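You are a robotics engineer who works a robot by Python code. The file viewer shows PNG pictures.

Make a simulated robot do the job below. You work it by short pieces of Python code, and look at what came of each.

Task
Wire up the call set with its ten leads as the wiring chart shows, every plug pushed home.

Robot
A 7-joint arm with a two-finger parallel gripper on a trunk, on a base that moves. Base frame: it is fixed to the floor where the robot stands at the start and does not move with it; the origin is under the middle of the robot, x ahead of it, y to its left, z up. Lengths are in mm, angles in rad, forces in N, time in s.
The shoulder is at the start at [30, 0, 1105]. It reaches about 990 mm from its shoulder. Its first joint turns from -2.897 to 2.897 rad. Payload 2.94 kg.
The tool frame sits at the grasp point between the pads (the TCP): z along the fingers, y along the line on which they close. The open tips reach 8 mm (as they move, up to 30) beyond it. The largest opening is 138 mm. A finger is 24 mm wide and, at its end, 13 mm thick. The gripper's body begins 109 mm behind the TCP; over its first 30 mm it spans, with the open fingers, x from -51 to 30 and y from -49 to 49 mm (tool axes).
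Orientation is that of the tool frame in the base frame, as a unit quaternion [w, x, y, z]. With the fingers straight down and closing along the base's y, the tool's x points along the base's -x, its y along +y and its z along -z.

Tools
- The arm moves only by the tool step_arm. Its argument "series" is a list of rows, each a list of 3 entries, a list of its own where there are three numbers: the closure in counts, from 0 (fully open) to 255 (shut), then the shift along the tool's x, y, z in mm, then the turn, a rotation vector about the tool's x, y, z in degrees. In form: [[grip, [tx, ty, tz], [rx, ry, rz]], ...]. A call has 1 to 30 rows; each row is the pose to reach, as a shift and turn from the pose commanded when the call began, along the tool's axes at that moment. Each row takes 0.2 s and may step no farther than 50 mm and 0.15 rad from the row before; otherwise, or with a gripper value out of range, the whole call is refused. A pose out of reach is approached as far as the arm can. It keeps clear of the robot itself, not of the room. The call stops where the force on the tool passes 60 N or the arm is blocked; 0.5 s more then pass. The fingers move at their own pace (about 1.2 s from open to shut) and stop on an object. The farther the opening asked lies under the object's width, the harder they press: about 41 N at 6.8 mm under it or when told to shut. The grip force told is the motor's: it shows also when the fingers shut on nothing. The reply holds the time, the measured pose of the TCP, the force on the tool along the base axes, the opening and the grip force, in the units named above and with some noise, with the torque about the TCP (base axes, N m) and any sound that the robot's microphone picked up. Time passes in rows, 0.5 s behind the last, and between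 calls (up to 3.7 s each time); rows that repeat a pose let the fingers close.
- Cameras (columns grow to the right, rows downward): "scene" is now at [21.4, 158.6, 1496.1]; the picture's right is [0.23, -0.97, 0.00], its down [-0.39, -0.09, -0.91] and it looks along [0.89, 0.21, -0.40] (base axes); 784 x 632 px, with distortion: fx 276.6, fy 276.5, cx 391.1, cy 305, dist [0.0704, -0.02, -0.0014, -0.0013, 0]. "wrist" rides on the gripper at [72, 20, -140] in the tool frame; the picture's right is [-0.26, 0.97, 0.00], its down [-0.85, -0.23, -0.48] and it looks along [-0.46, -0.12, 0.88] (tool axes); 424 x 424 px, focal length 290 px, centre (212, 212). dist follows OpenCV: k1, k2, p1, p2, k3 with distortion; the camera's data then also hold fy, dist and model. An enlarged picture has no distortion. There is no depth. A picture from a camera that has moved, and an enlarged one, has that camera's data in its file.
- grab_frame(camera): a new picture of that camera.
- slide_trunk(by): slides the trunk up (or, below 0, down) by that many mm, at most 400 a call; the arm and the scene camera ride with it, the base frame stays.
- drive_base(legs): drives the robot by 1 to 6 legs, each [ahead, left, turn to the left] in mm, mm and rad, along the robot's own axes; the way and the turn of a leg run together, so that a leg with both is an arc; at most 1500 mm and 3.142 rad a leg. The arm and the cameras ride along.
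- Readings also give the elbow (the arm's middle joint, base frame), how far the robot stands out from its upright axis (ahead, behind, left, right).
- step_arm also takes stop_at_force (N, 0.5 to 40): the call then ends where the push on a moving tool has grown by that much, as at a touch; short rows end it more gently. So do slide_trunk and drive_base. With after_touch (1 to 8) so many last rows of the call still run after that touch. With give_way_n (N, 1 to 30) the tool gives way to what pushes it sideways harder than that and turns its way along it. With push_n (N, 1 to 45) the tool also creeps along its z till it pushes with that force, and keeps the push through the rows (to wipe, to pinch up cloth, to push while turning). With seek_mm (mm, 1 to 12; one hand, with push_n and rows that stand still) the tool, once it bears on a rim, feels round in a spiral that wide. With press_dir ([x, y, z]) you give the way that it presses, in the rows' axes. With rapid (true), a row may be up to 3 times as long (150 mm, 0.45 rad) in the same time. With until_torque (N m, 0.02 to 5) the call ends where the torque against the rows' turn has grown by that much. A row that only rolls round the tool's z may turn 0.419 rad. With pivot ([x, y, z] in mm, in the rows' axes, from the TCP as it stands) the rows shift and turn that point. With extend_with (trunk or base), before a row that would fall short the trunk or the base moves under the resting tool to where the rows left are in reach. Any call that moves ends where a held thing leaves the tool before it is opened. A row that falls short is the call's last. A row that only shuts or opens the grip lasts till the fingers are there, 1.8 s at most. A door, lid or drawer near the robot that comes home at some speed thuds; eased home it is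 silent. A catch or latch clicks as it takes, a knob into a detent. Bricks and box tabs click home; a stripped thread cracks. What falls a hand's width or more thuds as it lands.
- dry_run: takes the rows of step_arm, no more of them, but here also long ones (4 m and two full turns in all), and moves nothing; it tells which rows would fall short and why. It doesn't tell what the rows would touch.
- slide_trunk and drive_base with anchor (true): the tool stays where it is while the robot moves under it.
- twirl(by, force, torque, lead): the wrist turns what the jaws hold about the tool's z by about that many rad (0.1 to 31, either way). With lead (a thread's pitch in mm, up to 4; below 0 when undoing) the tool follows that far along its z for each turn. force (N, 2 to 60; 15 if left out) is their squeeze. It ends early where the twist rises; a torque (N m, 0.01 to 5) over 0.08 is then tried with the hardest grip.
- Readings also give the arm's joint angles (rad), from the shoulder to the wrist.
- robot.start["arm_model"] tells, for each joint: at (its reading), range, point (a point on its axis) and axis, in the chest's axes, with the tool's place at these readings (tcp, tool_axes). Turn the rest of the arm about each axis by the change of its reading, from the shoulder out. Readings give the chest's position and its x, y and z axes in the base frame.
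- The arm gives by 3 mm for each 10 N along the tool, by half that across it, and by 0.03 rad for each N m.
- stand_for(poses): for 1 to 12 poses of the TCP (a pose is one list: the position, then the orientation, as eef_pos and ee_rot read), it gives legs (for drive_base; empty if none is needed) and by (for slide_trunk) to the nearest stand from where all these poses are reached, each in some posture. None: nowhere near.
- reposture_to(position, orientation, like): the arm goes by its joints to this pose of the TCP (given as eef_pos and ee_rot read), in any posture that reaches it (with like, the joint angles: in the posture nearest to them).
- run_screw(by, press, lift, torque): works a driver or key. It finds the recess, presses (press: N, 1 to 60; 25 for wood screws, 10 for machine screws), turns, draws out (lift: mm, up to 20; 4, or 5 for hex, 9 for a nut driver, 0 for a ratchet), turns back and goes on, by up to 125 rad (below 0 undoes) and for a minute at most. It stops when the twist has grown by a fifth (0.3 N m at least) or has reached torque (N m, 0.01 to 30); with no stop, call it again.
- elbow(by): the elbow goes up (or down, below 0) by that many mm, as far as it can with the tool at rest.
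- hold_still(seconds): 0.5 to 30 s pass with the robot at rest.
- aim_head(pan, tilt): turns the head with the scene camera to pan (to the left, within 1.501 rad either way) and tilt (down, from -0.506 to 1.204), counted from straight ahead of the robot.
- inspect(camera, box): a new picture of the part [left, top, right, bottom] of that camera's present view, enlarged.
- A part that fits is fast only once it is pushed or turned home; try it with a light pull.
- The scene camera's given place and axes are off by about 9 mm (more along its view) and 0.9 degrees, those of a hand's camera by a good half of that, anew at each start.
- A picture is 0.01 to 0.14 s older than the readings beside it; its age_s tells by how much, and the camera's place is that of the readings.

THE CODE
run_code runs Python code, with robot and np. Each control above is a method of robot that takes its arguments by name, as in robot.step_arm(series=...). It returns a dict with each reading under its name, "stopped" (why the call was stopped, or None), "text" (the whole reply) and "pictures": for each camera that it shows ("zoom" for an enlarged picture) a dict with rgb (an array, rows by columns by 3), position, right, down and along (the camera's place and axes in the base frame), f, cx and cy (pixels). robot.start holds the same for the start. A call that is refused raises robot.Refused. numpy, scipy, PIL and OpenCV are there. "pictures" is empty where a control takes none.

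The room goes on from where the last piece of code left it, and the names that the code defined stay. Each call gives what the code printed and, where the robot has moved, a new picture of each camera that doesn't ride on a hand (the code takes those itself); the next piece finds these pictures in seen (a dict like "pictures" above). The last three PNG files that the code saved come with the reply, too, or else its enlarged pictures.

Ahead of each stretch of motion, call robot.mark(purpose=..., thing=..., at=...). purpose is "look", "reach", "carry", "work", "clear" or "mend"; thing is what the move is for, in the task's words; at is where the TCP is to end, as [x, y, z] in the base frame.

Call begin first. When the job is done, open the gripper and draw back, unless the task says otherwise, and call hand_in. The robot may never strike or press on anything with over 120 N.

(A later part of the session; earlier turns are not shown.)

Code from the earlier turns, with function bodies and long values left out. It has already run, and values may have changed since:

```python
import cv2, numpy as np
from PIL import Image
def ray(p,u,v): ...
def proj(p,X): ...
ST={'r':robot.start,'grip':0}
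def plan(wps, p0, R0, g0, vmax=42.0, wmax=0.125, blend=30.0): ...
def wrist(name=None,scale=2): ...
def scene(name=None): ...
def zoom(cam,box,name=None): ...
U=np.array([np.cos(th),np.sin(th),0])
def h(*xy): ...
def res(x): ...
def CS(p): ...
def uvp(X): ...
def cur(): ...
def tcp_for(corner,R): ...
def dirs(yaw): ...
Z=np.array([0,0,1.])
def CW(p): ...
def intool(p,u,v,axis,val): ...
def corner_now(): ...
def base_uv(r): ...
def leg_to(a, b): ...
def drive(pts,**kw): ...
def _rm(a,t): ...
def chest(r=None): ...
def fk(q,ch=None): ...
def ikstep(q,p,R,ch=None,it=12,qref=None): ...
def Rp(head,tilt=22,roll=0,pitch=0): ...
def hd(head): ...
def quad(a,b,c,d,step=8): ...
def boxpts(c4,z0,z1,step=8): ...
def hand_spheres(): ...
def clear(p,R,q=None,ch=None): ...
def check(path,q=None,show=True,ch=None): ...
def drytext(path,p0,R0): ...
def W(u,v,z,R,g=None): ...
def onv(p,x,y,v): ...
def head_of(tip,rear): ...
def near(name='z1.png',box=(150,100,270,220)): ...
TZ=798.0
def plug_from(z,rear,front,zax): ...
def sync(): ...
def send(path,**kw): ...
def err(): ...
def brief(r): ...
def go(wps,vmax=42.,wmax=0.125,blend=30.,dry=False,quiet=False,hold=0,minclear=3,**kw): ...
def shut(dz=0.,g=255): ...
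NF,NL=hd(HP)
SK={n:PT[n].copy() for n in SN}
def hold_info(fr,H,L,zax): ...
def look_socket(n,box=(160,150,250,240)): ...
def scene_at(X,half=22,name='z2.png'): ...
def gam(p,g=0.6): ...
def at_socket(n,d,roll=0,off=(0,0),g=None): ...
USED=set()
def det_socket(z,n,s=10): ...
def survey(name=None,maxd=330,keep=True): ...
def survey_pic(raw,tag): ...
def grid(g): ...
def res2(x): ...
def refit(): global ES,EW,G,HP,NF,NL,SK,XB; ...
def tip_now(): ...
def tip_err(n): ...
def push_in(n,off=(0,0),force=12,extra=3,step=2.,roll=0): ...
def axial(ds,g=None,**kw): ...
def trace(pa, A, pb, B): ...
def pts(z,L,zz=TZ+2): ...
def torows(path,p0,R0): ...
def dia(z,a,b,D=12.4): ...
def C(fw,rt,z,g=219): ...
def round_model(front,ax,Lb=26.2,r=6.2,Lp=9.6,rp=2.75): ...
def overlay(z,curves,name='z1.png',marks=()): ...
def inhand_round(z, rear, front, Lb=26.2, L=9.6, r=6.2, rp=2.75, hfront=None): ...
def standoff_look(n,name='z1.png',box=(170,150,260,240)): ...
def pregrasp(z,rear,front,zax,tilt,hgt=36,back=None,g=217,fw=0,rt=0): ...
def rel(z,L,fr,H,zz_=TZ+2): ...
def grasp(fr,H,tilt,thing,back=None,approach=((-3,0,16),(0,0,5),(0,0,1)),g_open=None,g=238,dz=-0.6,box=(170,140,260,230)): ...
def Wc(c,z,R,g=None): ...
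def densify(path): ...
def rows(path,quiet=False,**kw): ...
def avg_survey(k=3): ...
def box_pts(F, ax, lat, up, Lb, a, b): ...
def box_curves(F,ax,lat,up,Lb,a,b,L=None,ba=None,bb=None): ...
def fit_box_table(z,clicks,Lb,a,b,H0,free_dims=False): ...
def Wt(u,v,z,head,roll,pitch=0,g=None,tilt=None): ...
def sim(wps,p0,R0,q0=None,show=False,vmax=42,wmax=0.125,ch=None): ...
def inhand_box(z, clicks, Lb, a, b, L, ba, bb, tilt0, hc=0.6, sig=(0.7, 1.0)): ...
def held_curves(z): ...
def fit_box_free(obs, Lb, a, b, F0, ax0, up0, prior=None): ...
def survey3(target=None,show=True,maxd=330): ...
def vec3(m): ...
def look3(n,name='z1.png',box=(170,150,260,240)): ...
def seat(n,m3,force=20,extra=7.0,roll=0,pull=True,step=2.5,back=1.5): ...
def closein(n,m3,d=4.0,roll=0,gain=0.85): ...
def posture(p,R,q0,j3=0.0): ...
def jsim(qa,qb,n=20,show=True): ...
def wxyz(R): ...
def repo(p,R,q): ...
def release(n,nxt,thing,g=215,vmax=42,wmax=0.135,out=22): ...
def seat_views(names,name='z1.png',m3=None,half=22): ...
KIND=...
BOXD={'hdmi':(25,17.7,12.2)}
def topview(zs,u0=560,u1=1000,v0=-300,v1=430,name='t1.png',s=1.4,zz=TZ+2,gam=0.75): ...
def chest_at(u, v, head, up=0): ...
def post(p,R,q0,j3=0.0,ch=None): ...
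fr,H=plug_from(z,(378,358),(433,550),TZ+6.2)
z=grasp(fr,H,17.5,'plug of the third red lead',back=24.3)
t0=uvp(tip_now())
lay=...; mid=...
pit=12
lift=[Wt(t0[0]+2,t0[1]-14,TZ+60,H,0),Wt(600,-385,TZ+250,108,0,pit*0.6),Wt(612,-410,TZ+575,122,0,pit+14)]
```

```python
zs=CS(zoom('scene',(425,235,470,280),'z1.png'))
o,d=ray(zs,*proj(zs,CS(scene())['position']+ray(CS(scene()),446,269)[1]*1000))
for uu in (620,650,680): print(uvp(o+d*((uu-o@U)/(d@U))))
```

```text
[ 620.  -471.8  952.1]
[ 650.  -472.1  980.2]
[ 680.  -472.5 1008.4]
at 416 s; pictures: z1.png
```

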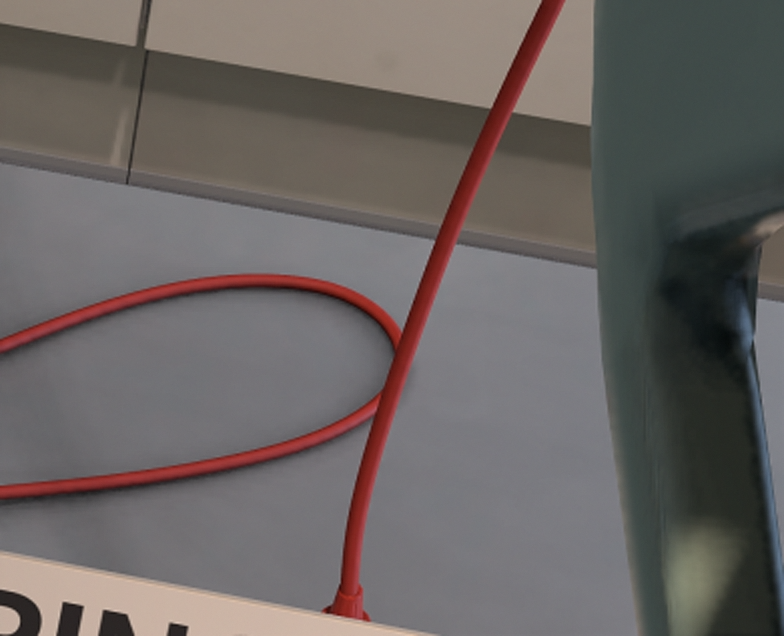

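```python
mid=[Wt(645,-230,TZ+575,128,0,pit+6),Wt(700,-70,TZ+570,160,0,pit),Wt(825,55,TZ+520,200,0,pit)]
robot.mark(purpose='carry',thing='third red lead, to be laid out toward SUPPLY TWO',at=list(mid[-1][0]))
go(mid,vmax=30); zoom('scene',(560,250,760,450),'z1.png');
```

```text
rows 21 clear {} limit margin 0.42 ikerr 0.000 q end [ 0.91  0.39 -0.18  1.21  0.59  1.48 -1.46] elbow [1156.5 -193.1 1546.1]
t 420.3 F uvz [-0.2  0.5 -0.1] T [0.02, 0.03, 0.01] open 12.4 gf 15.7 J [0.895, 0.391, -0.197, 1.213, 0.592, 1.478, -1.457] stopped None
at 420 s; pictures: scene, z1.png
```

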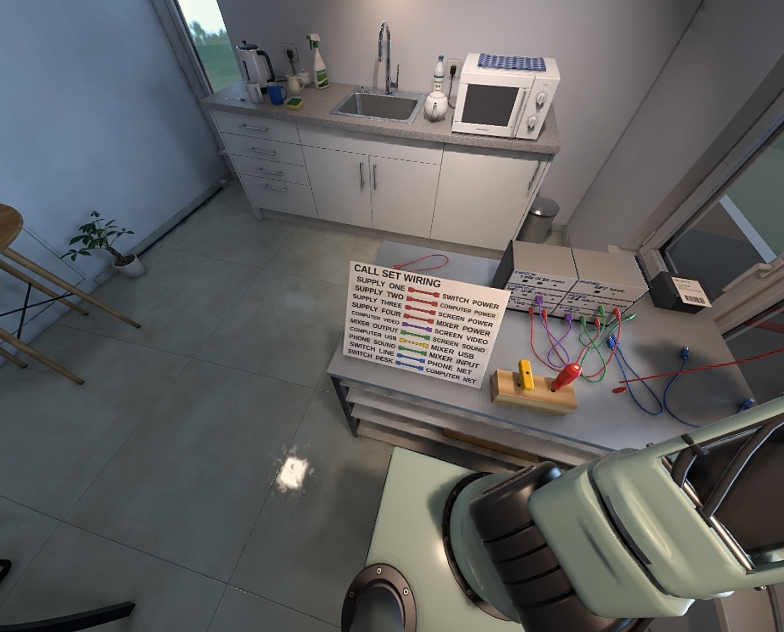

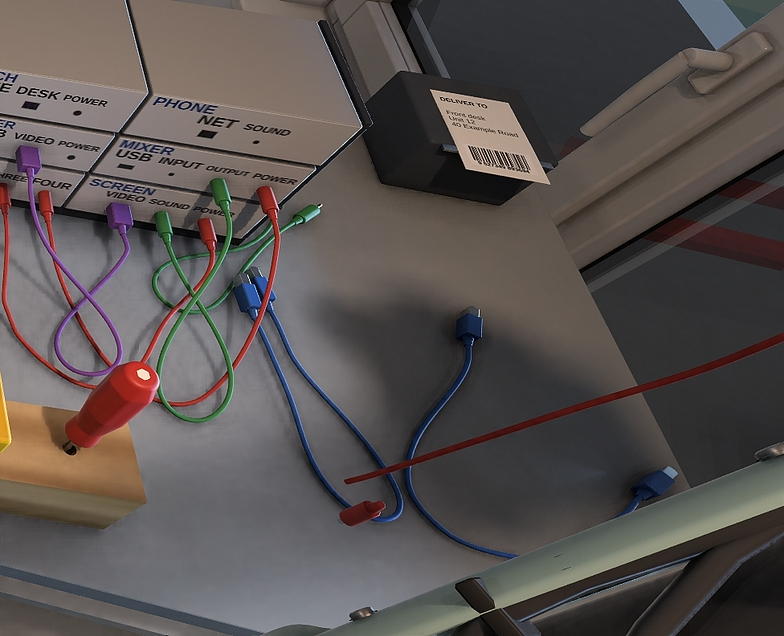

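```python
a=zoom('scene',(590,360,650,420),'z1.png'); b=zoom('scene',(590,360,650,420),'z2.png')
```

```text
at 425 s; pictures: z1.png, z2.png
```

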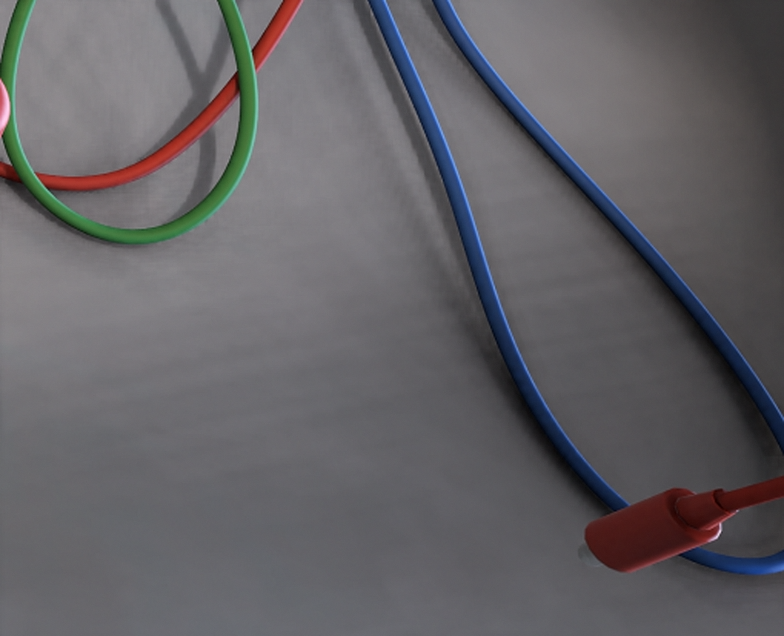

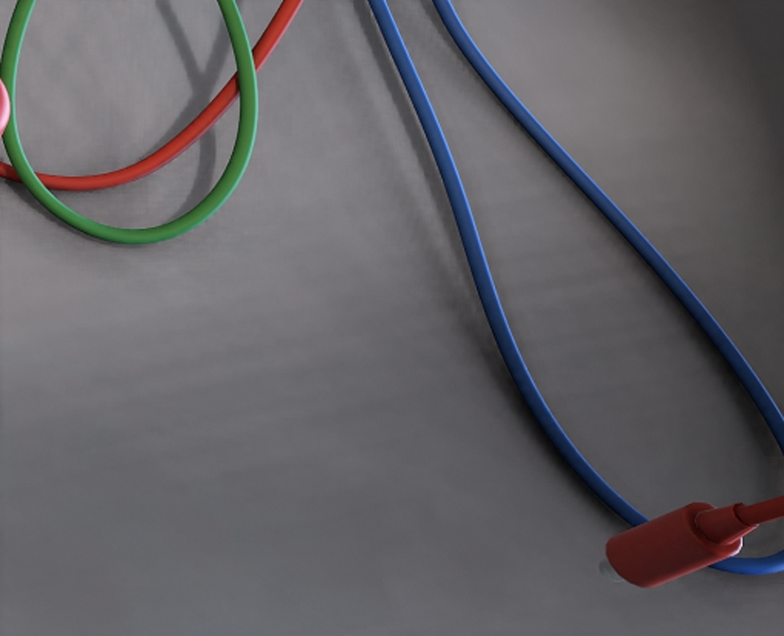

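```python
zs=CS(b); o,d=ray(zs,603,568)
for hh in (30,50,70,90): print(hh,uvp(o+d*((TZ+hh-o[2])/d[2])))
print(uvp(tip_now()))
```

```text
30 [889.5  92.4 828. ]
50 [900.2  77.3 848. ]
70 [910.9  62.1 868. ]
90 [921.6  47.  888. ]
[ 825.4   54.3 1315. ]
at 426 s; pictures: none, as the robot has not moved
```

```python
lay=[Wt(846,88,TZ+495,203,0,pit),Wt(848,90,TZ+464,204,0,pit),Wt(818,52,TZ+438,207,0,pit),Wt(730,-80,TZ+270,205,0,pit*0.5),Wt(645,-197,TZ+125,190,0,1),at_socket('TWO',18,off=(0,28)),at_socket('TWO',9)]
o=sim(lay+[at_socket('TWO',-16)],*ST['cmd'],vmax=28); print(o)
robot.mark(purpose='carry',thing='red plug to SUPPLY TWO, laying its lead out',at=list(lay[-1][0]))
go(lay,vmax=28,blend=20,hold=2); z,m3=look3('TWO'); wrist('w1.png'); zoom('scene',(540,280,720,460),'z2.png');
```

```text
{'n': 26, 'lim': 0.51, 'dq': 0.07, 'tot': 5.3, 'em': 0.0, 'cl': {'chart': (57, 'cam', 22), 'stack': (2, 'palm', 25)}, 'q': array([ 0.08,  1.04, -0.22,  1.48,  0.69,  0.4 , -0.82]), 'elbow': array([ 929., -298., 1379.])}
rows 27 clear {'chart': (56, 'cam', 22), 'stack': (27, 'palm', 24), 'yel': (68, 'cam', 24), 'table': (58, 'finger', 24)} limit margin 0.50 ikerr 0.000 q end [ 0.11  0.99 -0.17  1.59  0.71  0.33 -0.88] elbow [ 938.1 -288.1 1394.4]
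t 431.4 F uvz [ 0.  -0.4 -0.5] T [-0.01, -0.01, 0.0] open 12.4 gf 15.9 J [0.131, 0.991, -0.15, 1.585, 0.656, 0.33, -0.838] stopped None
   >> mean force: [-0.13, -0.23, -0.53]
panel offset fwd,left,up [-1.42  0.11  1.  ] {'CO_USB': 0.1, 'CO_POWER': 0.04, 'MI_USB': 0.02, 'ONE': 0.08}
tip vs socket [-8.16 -0.79 -1.14]
at 431 s; pictures: scene, z1.png, w1.png, z2.png
```

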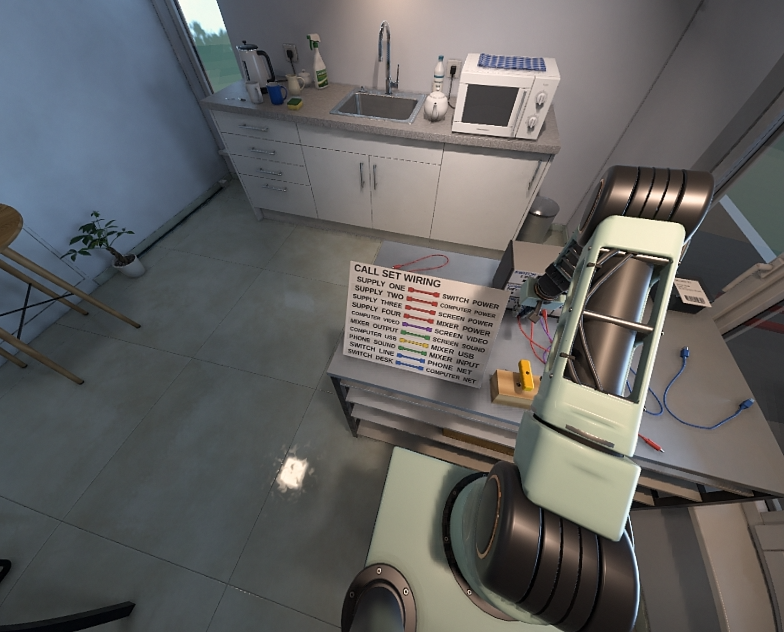

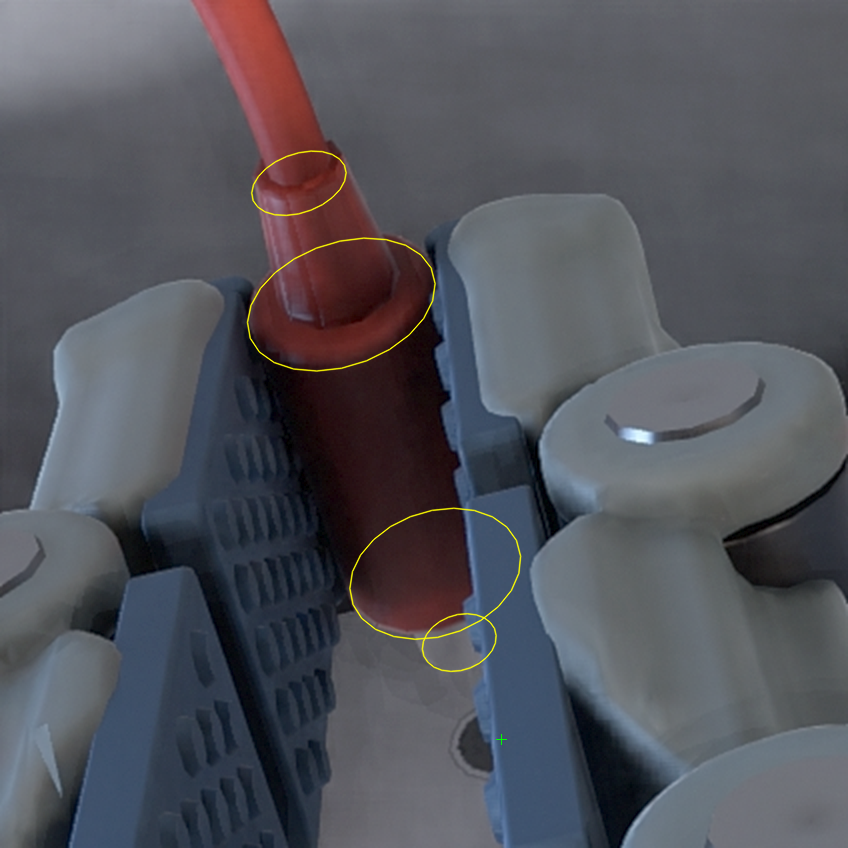

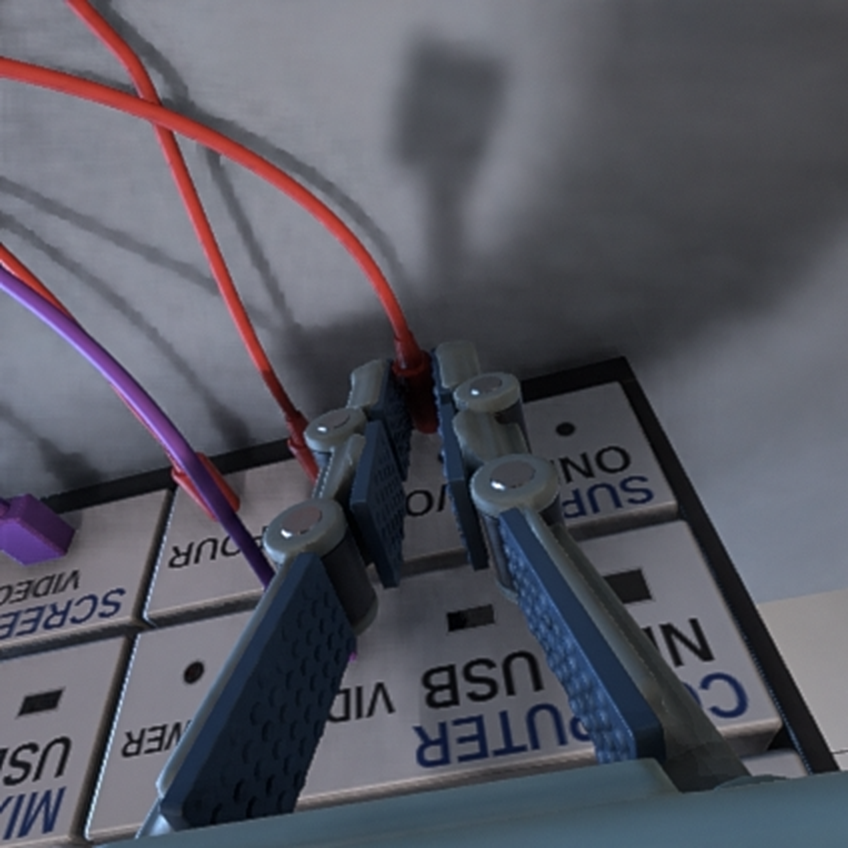

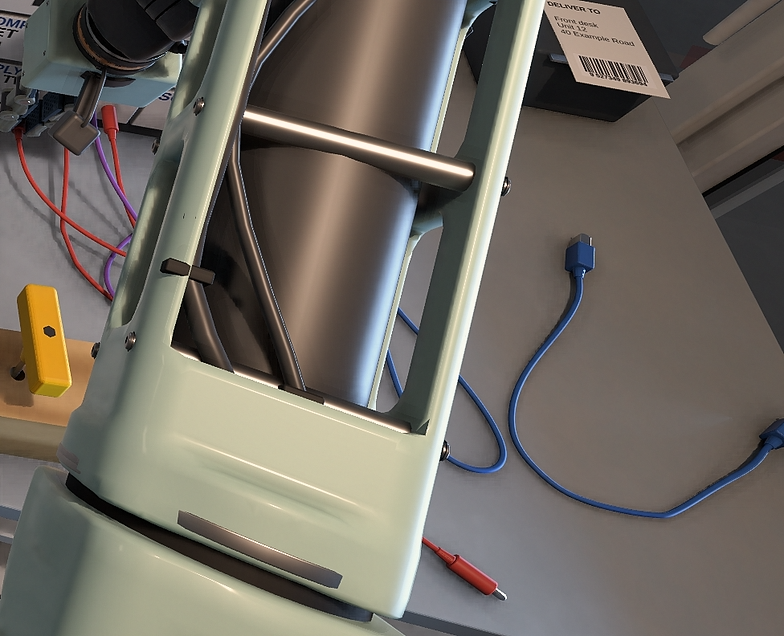

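```python
w=CW(wrist()); p,R=w['tool']
def on_toolx(w,px,x):
    o,d=ray(w,*h(*px)); p,R=w['tool']; o=R.inv().apply(o-p); d=R.inv().apply(d); return (o+d*(x-o[0])/d[0]).round(1)
for nm,px in [('pin1',(487,388)),('k1 outer',(521,388)),('pin2',(513,473)),('k2 outer',(557,478)),('tip outer',(478,347)),('pin2 L',(300,521)),('k2 L outer',(262,538)),('link outer',(700,745)),('link L',(165,790))]:
    print(nm,[on_toolx(w,px,x).tolist() for x in (12,14.5)])
pi_,Ri_,_=at_socket('TWO',-9.6)
P=box_pts(SK['CO_VIDEO'],NF,NL,Z,25,17.7,12.2)
for k in ('rtl','rbl'): print(k,Ri_.inv().apply(P[k]-pi_).round(1))
```

```text
pin1 [[12.0, 20.0, -7.5], [14.5, 19.9, -12.8]]
k1 outer [[12.0, 27.9, -12.0], [14.5, 27.5, -17.1]]
pin2 [[12.0, 21.0, -46.7], [14.5, 20.9, -50.4]]
k2 outer [[12.0, 28.4, -51.4], [14.5, 28.0, -54.9]]
tip outer [[12.0, 20.2, 21.2], [14.5, 20.2, 14.8]]
pin2 L [[12.0, -21.9, -46.9], [14.5, -20.2, -50.6]]
k2 L outer [[12.0, -29.2, -49.8], [14.5, -27.3, -53.3]]
link outer [[12.0, 32.5, -102.4], [14.5, 32.0, -103.9]]
link L [[12.0, -29.6, -97.5], [14.5, -27.6, -99.2]]
rtl [-10.4 -33.3 -39.6]
rbl [ -6.6 -33.3 -28. ]
at 431 s; pictures: none, as the robot has not moved
```

```python
ok=seat('TWO',m3,force=17,back=0.3); z=CW(zoom('wrist',(170,150,260,240))); overlay(z,held_curves(z),'z2.png')
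zs=CS(zoom('scene',(625,420,675,470),'z1.png'))
```

```text
t 433.8 F uvz [ 9.2 -0.2  1.8] T [0.08, -0.18, 0.03] open 12.4 gf 16.4 J [0.084, 1.033, -0.202, 1.494, 0.637, 0.393, -0.771] stopped None
   >> heard: snap
pushed: tip [10.43  0.79 -0.76] SNAP
t 434.7 F uvz [-1.  -0.9 -2.4] T [0.02, -0.09, 0.01] open 12.4 gf 16.3 J [0.094, 1.023, -0.187, 1.511, 0.642, 0.37, -0.787] stopped None
pulled: tip [10.86 -0.44 -0.58] force along 1.0
at 435 s; pictures: scene, z2.png, z1.png
```

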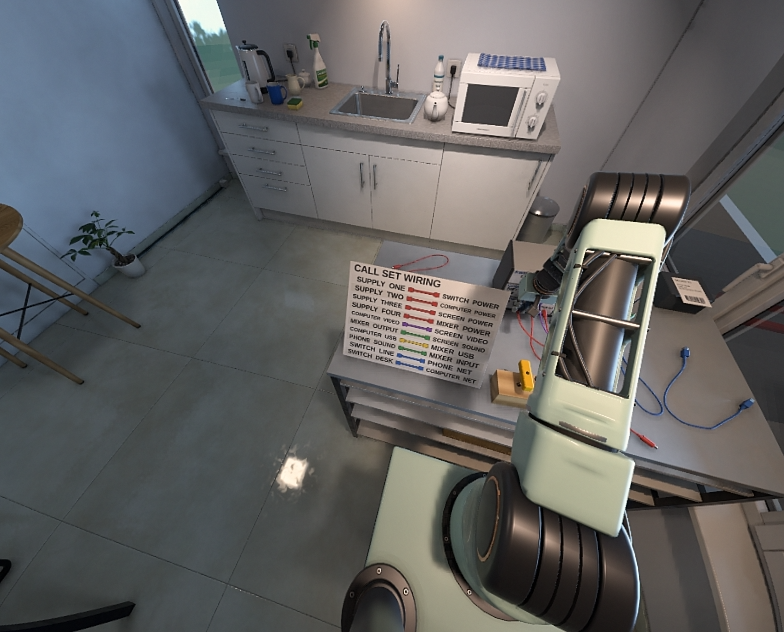

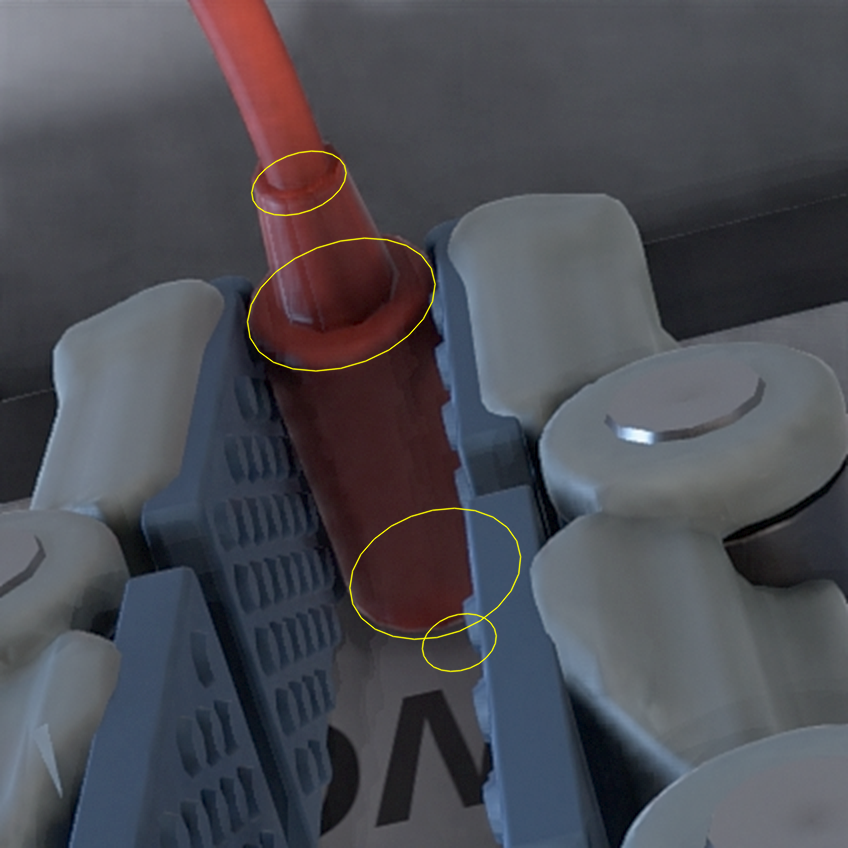

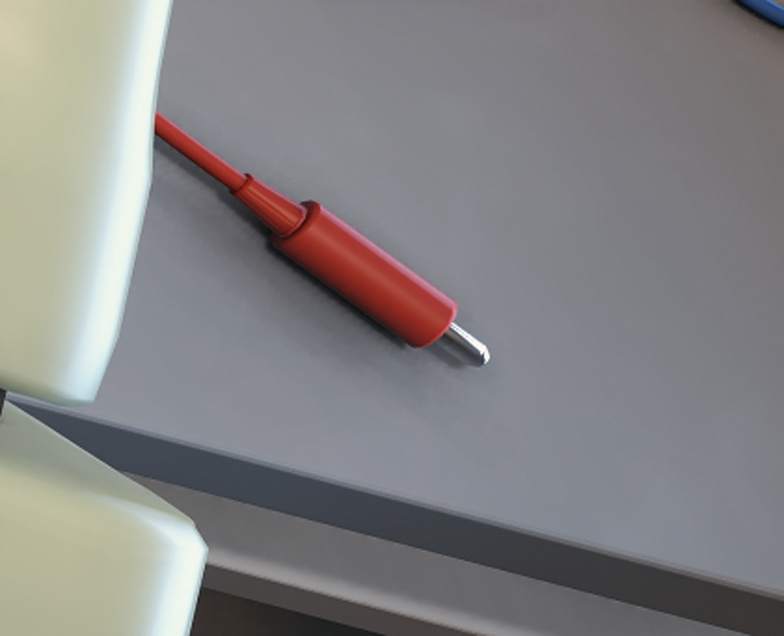

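```python
robot.mark(purpose='work',thing='light pull on the plug in TWO',at=list(ST['cmd'][0]-NF*1.5))
r=axial([-1.5,-1.5]); print('force along',round(float(np.array(r['wrist_force'])@NF),1),'POP' if 'pop' in r['text'] else '')
def release(n,nxt,thing,g=224,vmax=42,wmax=0.135,out=22,push=5.0):
    pc,Rc=ST['cmd']; g0=ST['grip']; p1=pc+NF*1.8; ax=-Rc.apply([0,0,1])
    path=[(pc+NF*push,Rc,g0),(pc+NF*push,Rc,g0),(p1+NF*1.0,Rc,g),(p1,Rc,g),(p1+ax*6-NF*2,Rc,g),(p1+ax*out-NF*6,Rc,g)]
    rest=plan(nxt,path[-1][0],Rc,g,vmax=vmax,wmax=wmax,blend=20); rest+=[rest[-1]]
    w,_=check(path+rest); txt=drytext(path+rest,pc,Rc)
    if 'every row is in reach' not in txt: raise RuntimeError(txt)
    w,_=check((path+rest)[6:],show=False); bad={k:v for k,v in w.items() if v[0]<3 and v[1]!='finger'}
    if bad: raise RuntimeError(str(bad))
    robot.mark(purpose='clear',thing='plug in '+n,at=list(path[-1][0]))
    r=rows(path,quiet=True); USED.add(n)
    if r['stopped']: brief(r); return r
    robot.mark(purpose='reach',thing=thing,at=list(rest[-1][0]))
    while rest:
        ch,rest=rest[:30],rest[30:]; r=send(ch)
        if r['stopped']: break
    brief(r); print(err()); return r
wp,H=pregrasp(zs,(296,222),(437,325),TZ+6.2,18,hgt=40)
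pc,Rc=ST['cmd']; ax=-Rc.apply([0,0,1])
nxt=[(pc+ax*70-NF*14,Rc,222),W(700,-170,TZ+180,Rp(165,17),217),W(800,10,TZ+190,Rp(110,16),217),W(905,100,TZ+110,Rp(H+12,18),217),wp]
o=sim(nxt,pc,Rc,vmax=44,wmax=0.135); print(o)
if o['lim']>0.15:
    r=release('TWO',nxt,'free plug of the third red lead',vmax=44); z=near(); zoom('scene',(500,270,680,450),'z2.png')
```

```text
t 435.2 F uvz [-3.4 -1.1 -3.2] T [-0.02, 0.07, 0.03] open 12.4 gf 16.5 J [0.099, 1.021, -0.182, 1.517, 0.642, 0.365, -0.792] stopped None
force along 3.4 
plug front [952.6 118.2 804.2] heading 58.5
{'n': 20, 'lim': 0.76, 'dq': 0.14, 'tot': 4.8, 'em': 0.0, 'cl': {'chart': (51, 'cam', 1)}, 'q': array([ 0.15,  1.19, -0.89,  1.72,  0.93,  0.63,  0.72]), 'elbow': array([ 921., -251., 1340.])}
rows 26 clear {'chart': (51, 'cam', 6), 'stack': (6, 'finger', 0), 'table': (59, 'finger', 0)} limit margin 0.76 ikerr 0.000 q end [ 0.15  1.19 -0.89  1.72  0.93  0.63  0.72] elbow [ 921.1 -251.3 1340.5]
t 441.2 F uvz [-0.5  0.3  0.2] T [-0.01, -0.03, 0.0] open 20.4 gf 0.1 J [0.159, 1.194, -0.892, 1.719, 0.948, 0.63, 0.7] stopped None
(array([ 2.1,  2.5, -2. ]), array([ 0.03,  0.02, -0.02]))
at 441 s; pictures: scene, z1.png, z2.png
```

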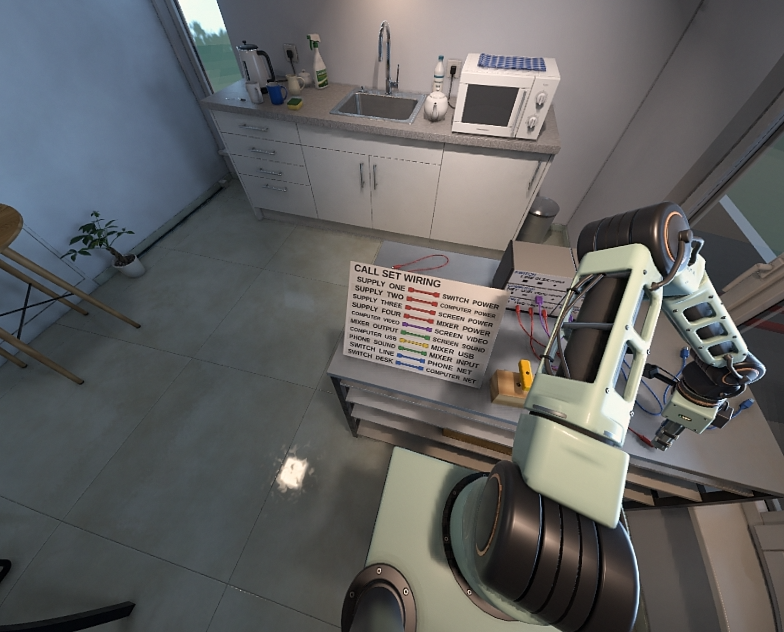

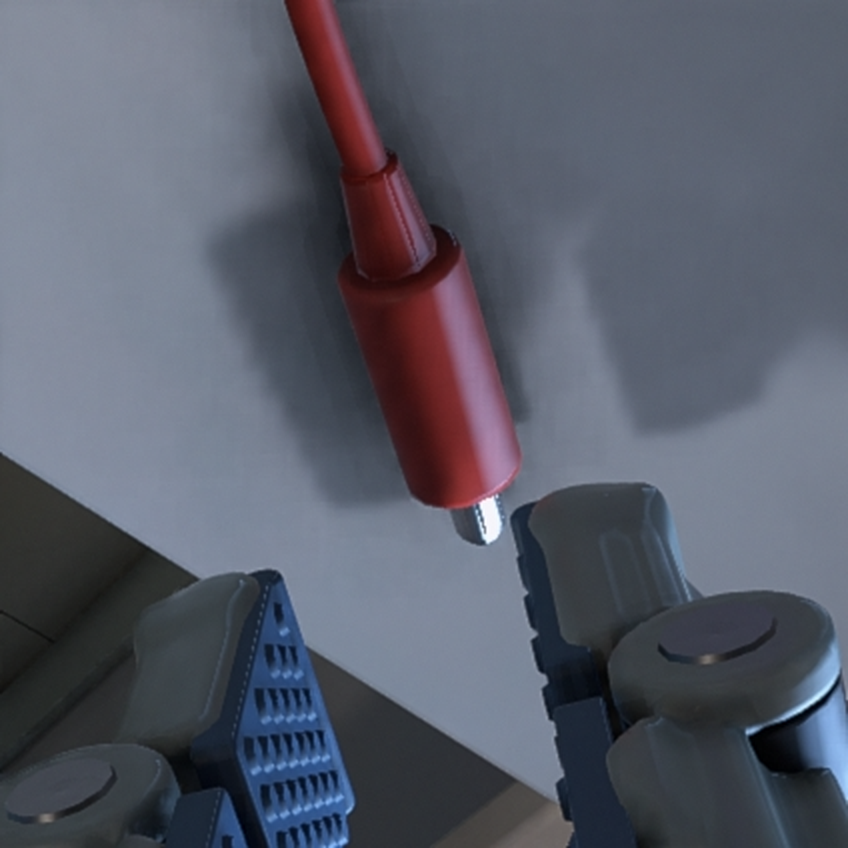

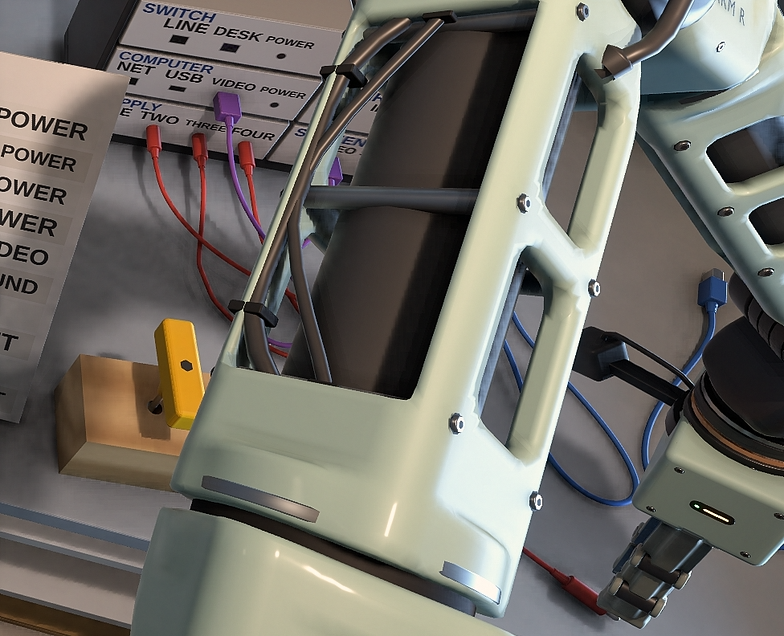

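```python
fr,H=plug_from(z,(401,263),(466,470),TZ+6.2)
z=grasp(fr,H,17.5,'free plug of the third red lead',back=24.5)
```

```text
rear [933.8  96.2 804.2] front [947.  118.1 804.2] len 25.6 head 59.1
t 443.4 F uvz [-0.5  0.5  0. ] T [0.05, -0.01, -0.03] open 12.4 gf 16.3 J [0.175, 1.258, -0.838, 1.677, 0.974, 0.585, 0.714] stopped None
   >> mean force: [-0.29, 0.06, -0.2]
corner [932.7  95.7 799. ] want [934.4  97.1 796.4] (array([-0.1,  0.6,  0.9]), array([ 0.07, -0.49, -0.05]))
at 443 s; pictures: scene, z1.png
```

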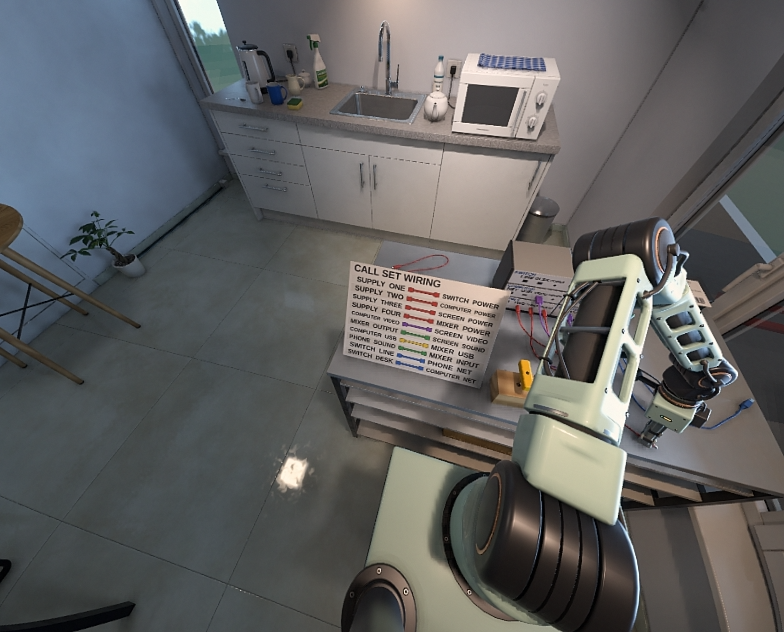

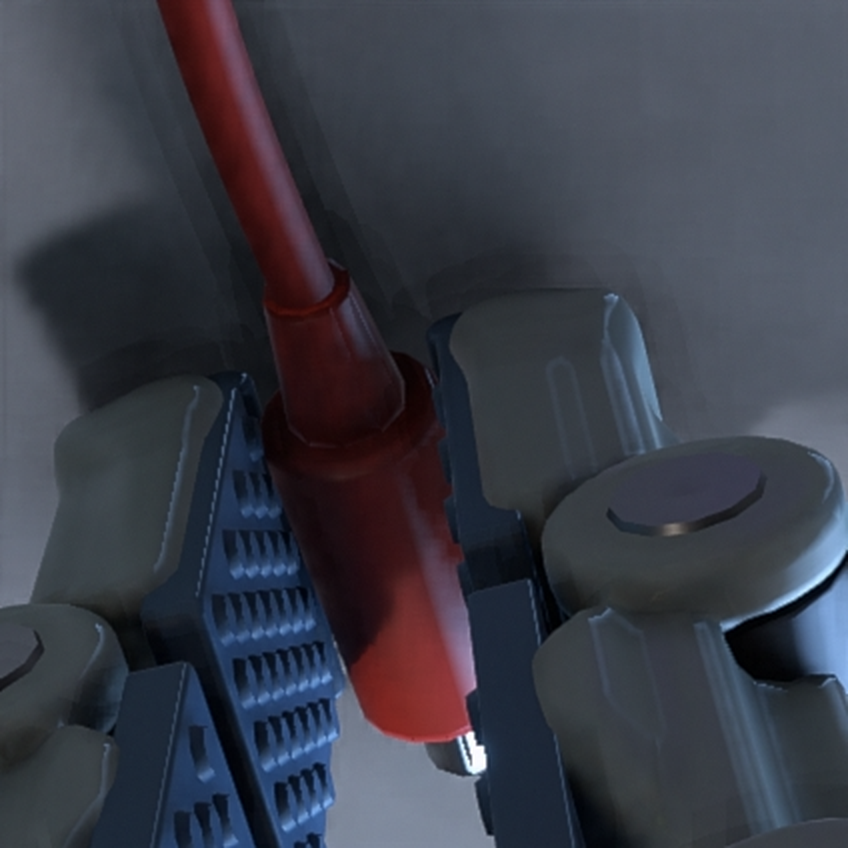

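```python
inhand_round(z,(353,415),(436,677),Lb=25.8,hfront=5.4); overlay(z,held_curves(z),'z2.png'); sync()
t0=uvp(tip_now())
car=[Wt(t0[0]-10,t0[1]-14,TZ+60,H+2,0),Wt(800,40,TZ+200,115,0),Wt(660,-90,TZ+200,172,0),at_socket('CO_POWER',18,off=(-2,26)),at_socket('CO_POWER',8.5)]
o=sim(car+[at_socket('CO_POWER',-16)],*ST['cmd'],vmax=36,wmax=0.135); print(o)
robot.mark(purpose='carry',thing='second red plug to COMPUTER POWER',at=list(car[-1][0]))
go(car,vmax=36,wmax=0.135,hold=2); z,m3=look3('CO_POWER'); wrist('w1.png');
```

```text
tool y -0.36 0.24
[-24.799    0.      36.4259] tilt 18.9
{'n': 22, 'lim': 0.71, 'dq': 0.11, 'tot': 5.3, 'em': 0.0, 'cl': {}, 'q': array([ 0.21,  0.97, -0.24,  1.41,  0.64,  0.54, -0.88]), 'elbow': array([ 949., -255., 1403.])}
rows 23 clear {'stack': (30, 'finger', 20), 'red': (64, 'cam', 4), 'table': (44, 'finger', 0)} limit margin 0.71 ikerr 0.000 q end [ 0.24  0.92 -0.21  1.52  0.65  0.49 -0.94] elbow [ 959.9 -249.9 1418.9]
t 448.2 F uvz [ 0.6 -0.2  0.6] T [-0.01, 0.0, -0.01] open 12.4 gf 16.3 J [0.257, 0.906, -0.19, 1.534, 0.646, 0.48, -0.935] stopped None
   >> mean force: [-0.34, -0.45, -0.03]
panel offset fwd,left,up [-0.88  0.47  0.11] {'SW_DESK': 0.16, 'PH_NET': 0.03, 'PH_SOUND': 0.19, 'CO_NET': 0.05, 'CO_USB': 0.05, 'MI_INPUT': 0.09, 'ONE': 0.13}
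tip vs socket [-8.72  1.41 -0.22]
at 448 s; pictures: scene, z2.png, z1.png, w1.png
```

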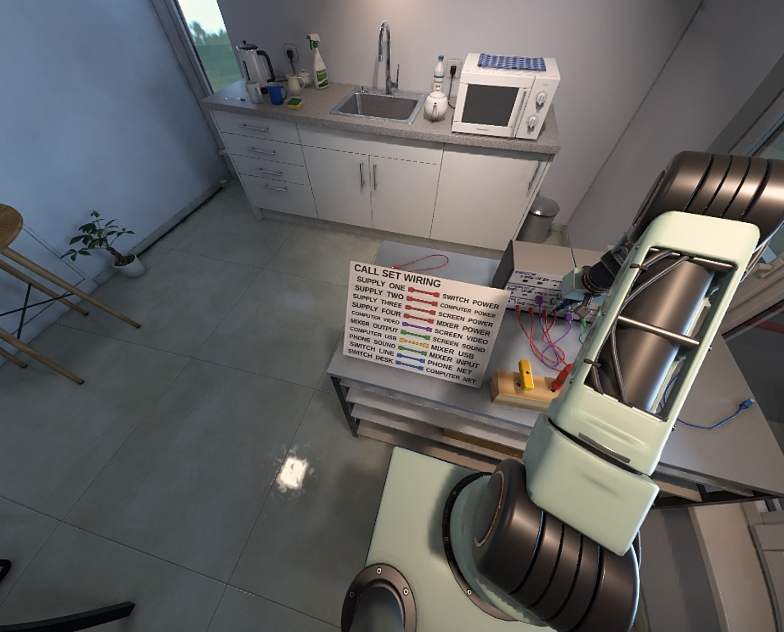

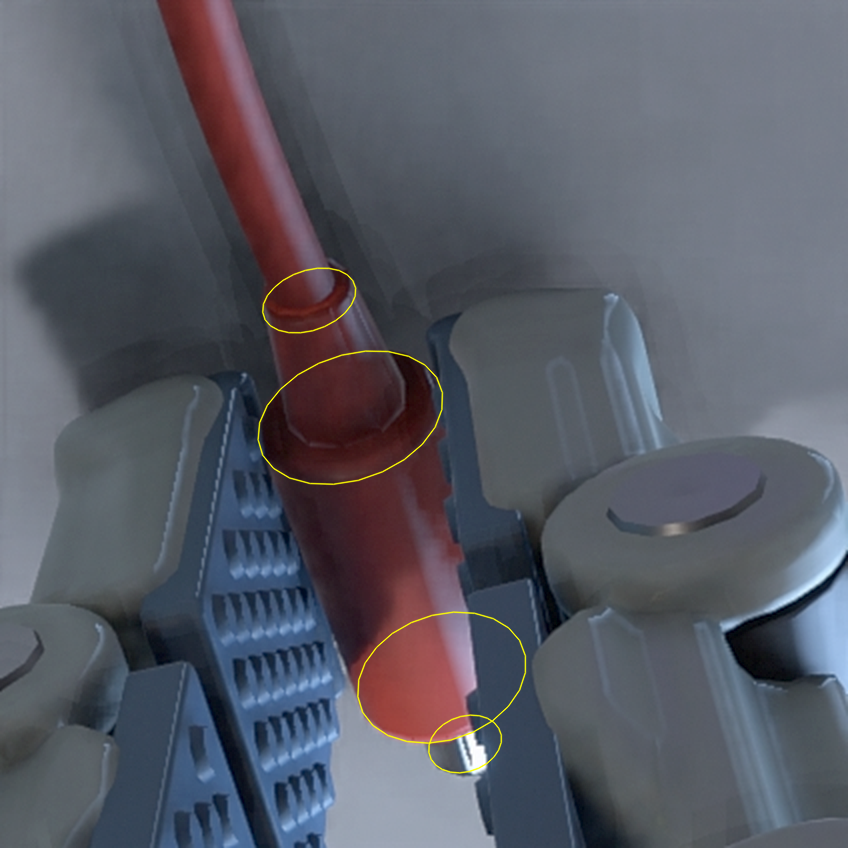

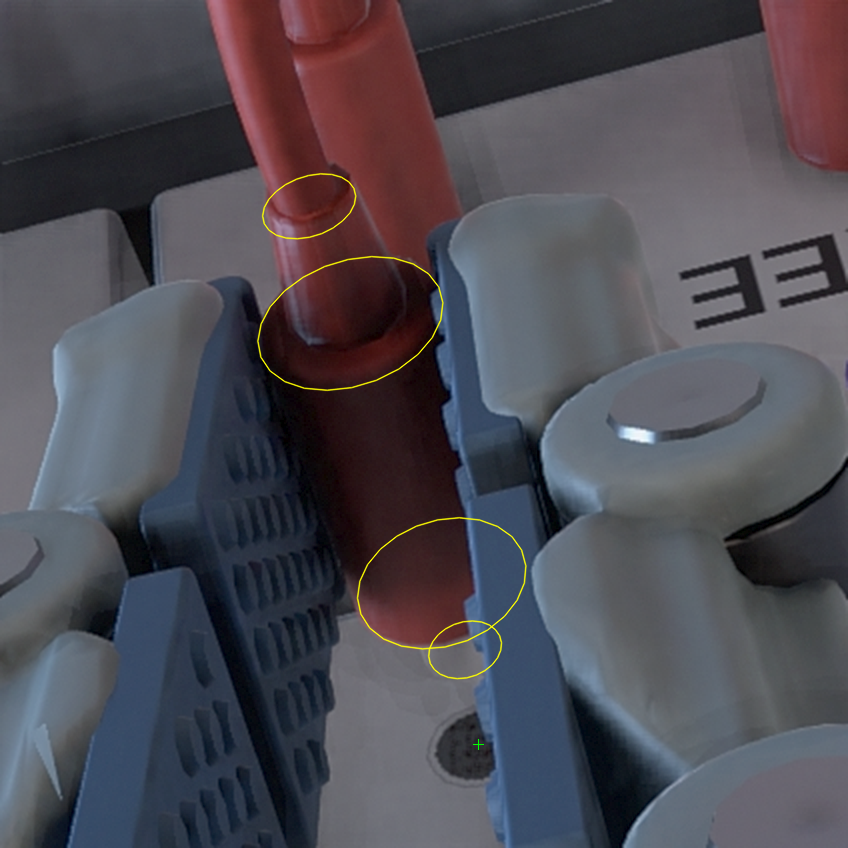

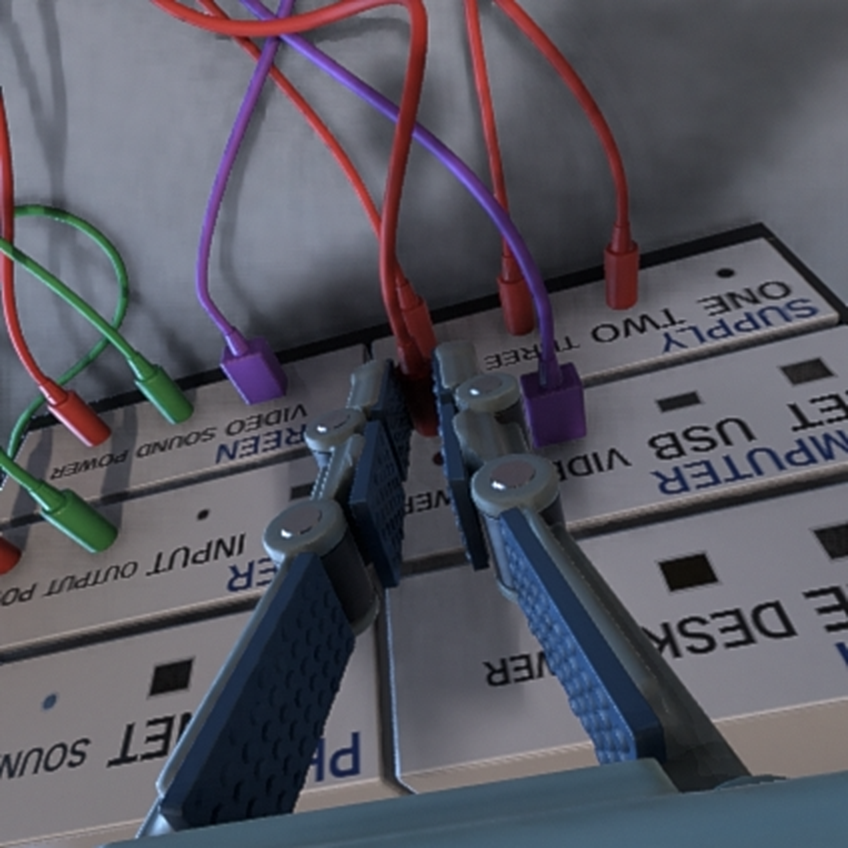

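```python
def soft(n,m3,gain=0.78):
    e=tip_err(n)-m3; return m3+np.r_[0,e[1:]*(1-gain)]
ok=seat('CO_POWER',soft('CO_POWER',m3),force=17,back=1.2)
def seat_views(names,name='z1.png',m3=None,half=24):
    w=CW(wrist()); m3=survey3() if m3 is None else m3; ims=[]
    for n in names:
        u_,v_=proj(w,SK[n]-NF*12); u_=np.clip(u_,half,424-half); v_=np.clip(v_,half,424-half)
        z=CW(zoom('wrist',(u_-half,v_-half,u_+half,v_+half))); F=SK[n]+vec3(m3)
        k=KIND[n]; cv=round_model(F,NF,25.7)[:2] if k=='round' else box_curves(F,NF,NL,Z,*BOXD[k])
        overlay(z,cv,name); im=np.array(Image.open(name).convert('RGB').resize((520,520),Image.LANCZOS)).copy(); cv2.putText(im,n,(5,20),0,0.7,(255,255,0),2); ims.append(im)
    c=3 if len(ims) not in (2,4) else 2
    while len(ims)%c: ims.append(np.zeros_like(ims[0]))
    Image.fromarray(np.vstack([np.hstack(ims[i:i+c]) for i in range(0,len(ims),c)])).save(name)
seat_views(['CO_POWER','TWO','THREE','CO_VIDEO','SC_VIDEO','SC_SOUND'])
```

```text
t 450.5 F uvz [11.2 -2.5  0.5] T [0.0, -0.22, 0.1] open 12.4 gf 16.0 J [0.215, 0.963, -0.241, 1.415, 0.609, 0.562, -0.855] stopped None
   >> heard: snap
pushed: tip [11.39 -0.38 -1.08] SNAP
t 451.6 F uvz [-2.5 -2.3 -2. ] T [-0.04, -0.01, 0.06] open 12.4 gf 16.5 J [0.227, 0.949, -0.22, 1.445, 0.62, 0.527, -0.878] stopped None
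pulled: tip [11.09 -0.47 -0.22] force along 2.6 
panel offset fwd,left,up [-1.37  0.98  0.13] {'SW_DESK': 0.06, 'PH_NET': 0.17, 'CO_USB': 0.09, 'MI_INPUT': 0.1, 'ONE': 0.19}
at 452 s; pictures: scene, z1.png
```

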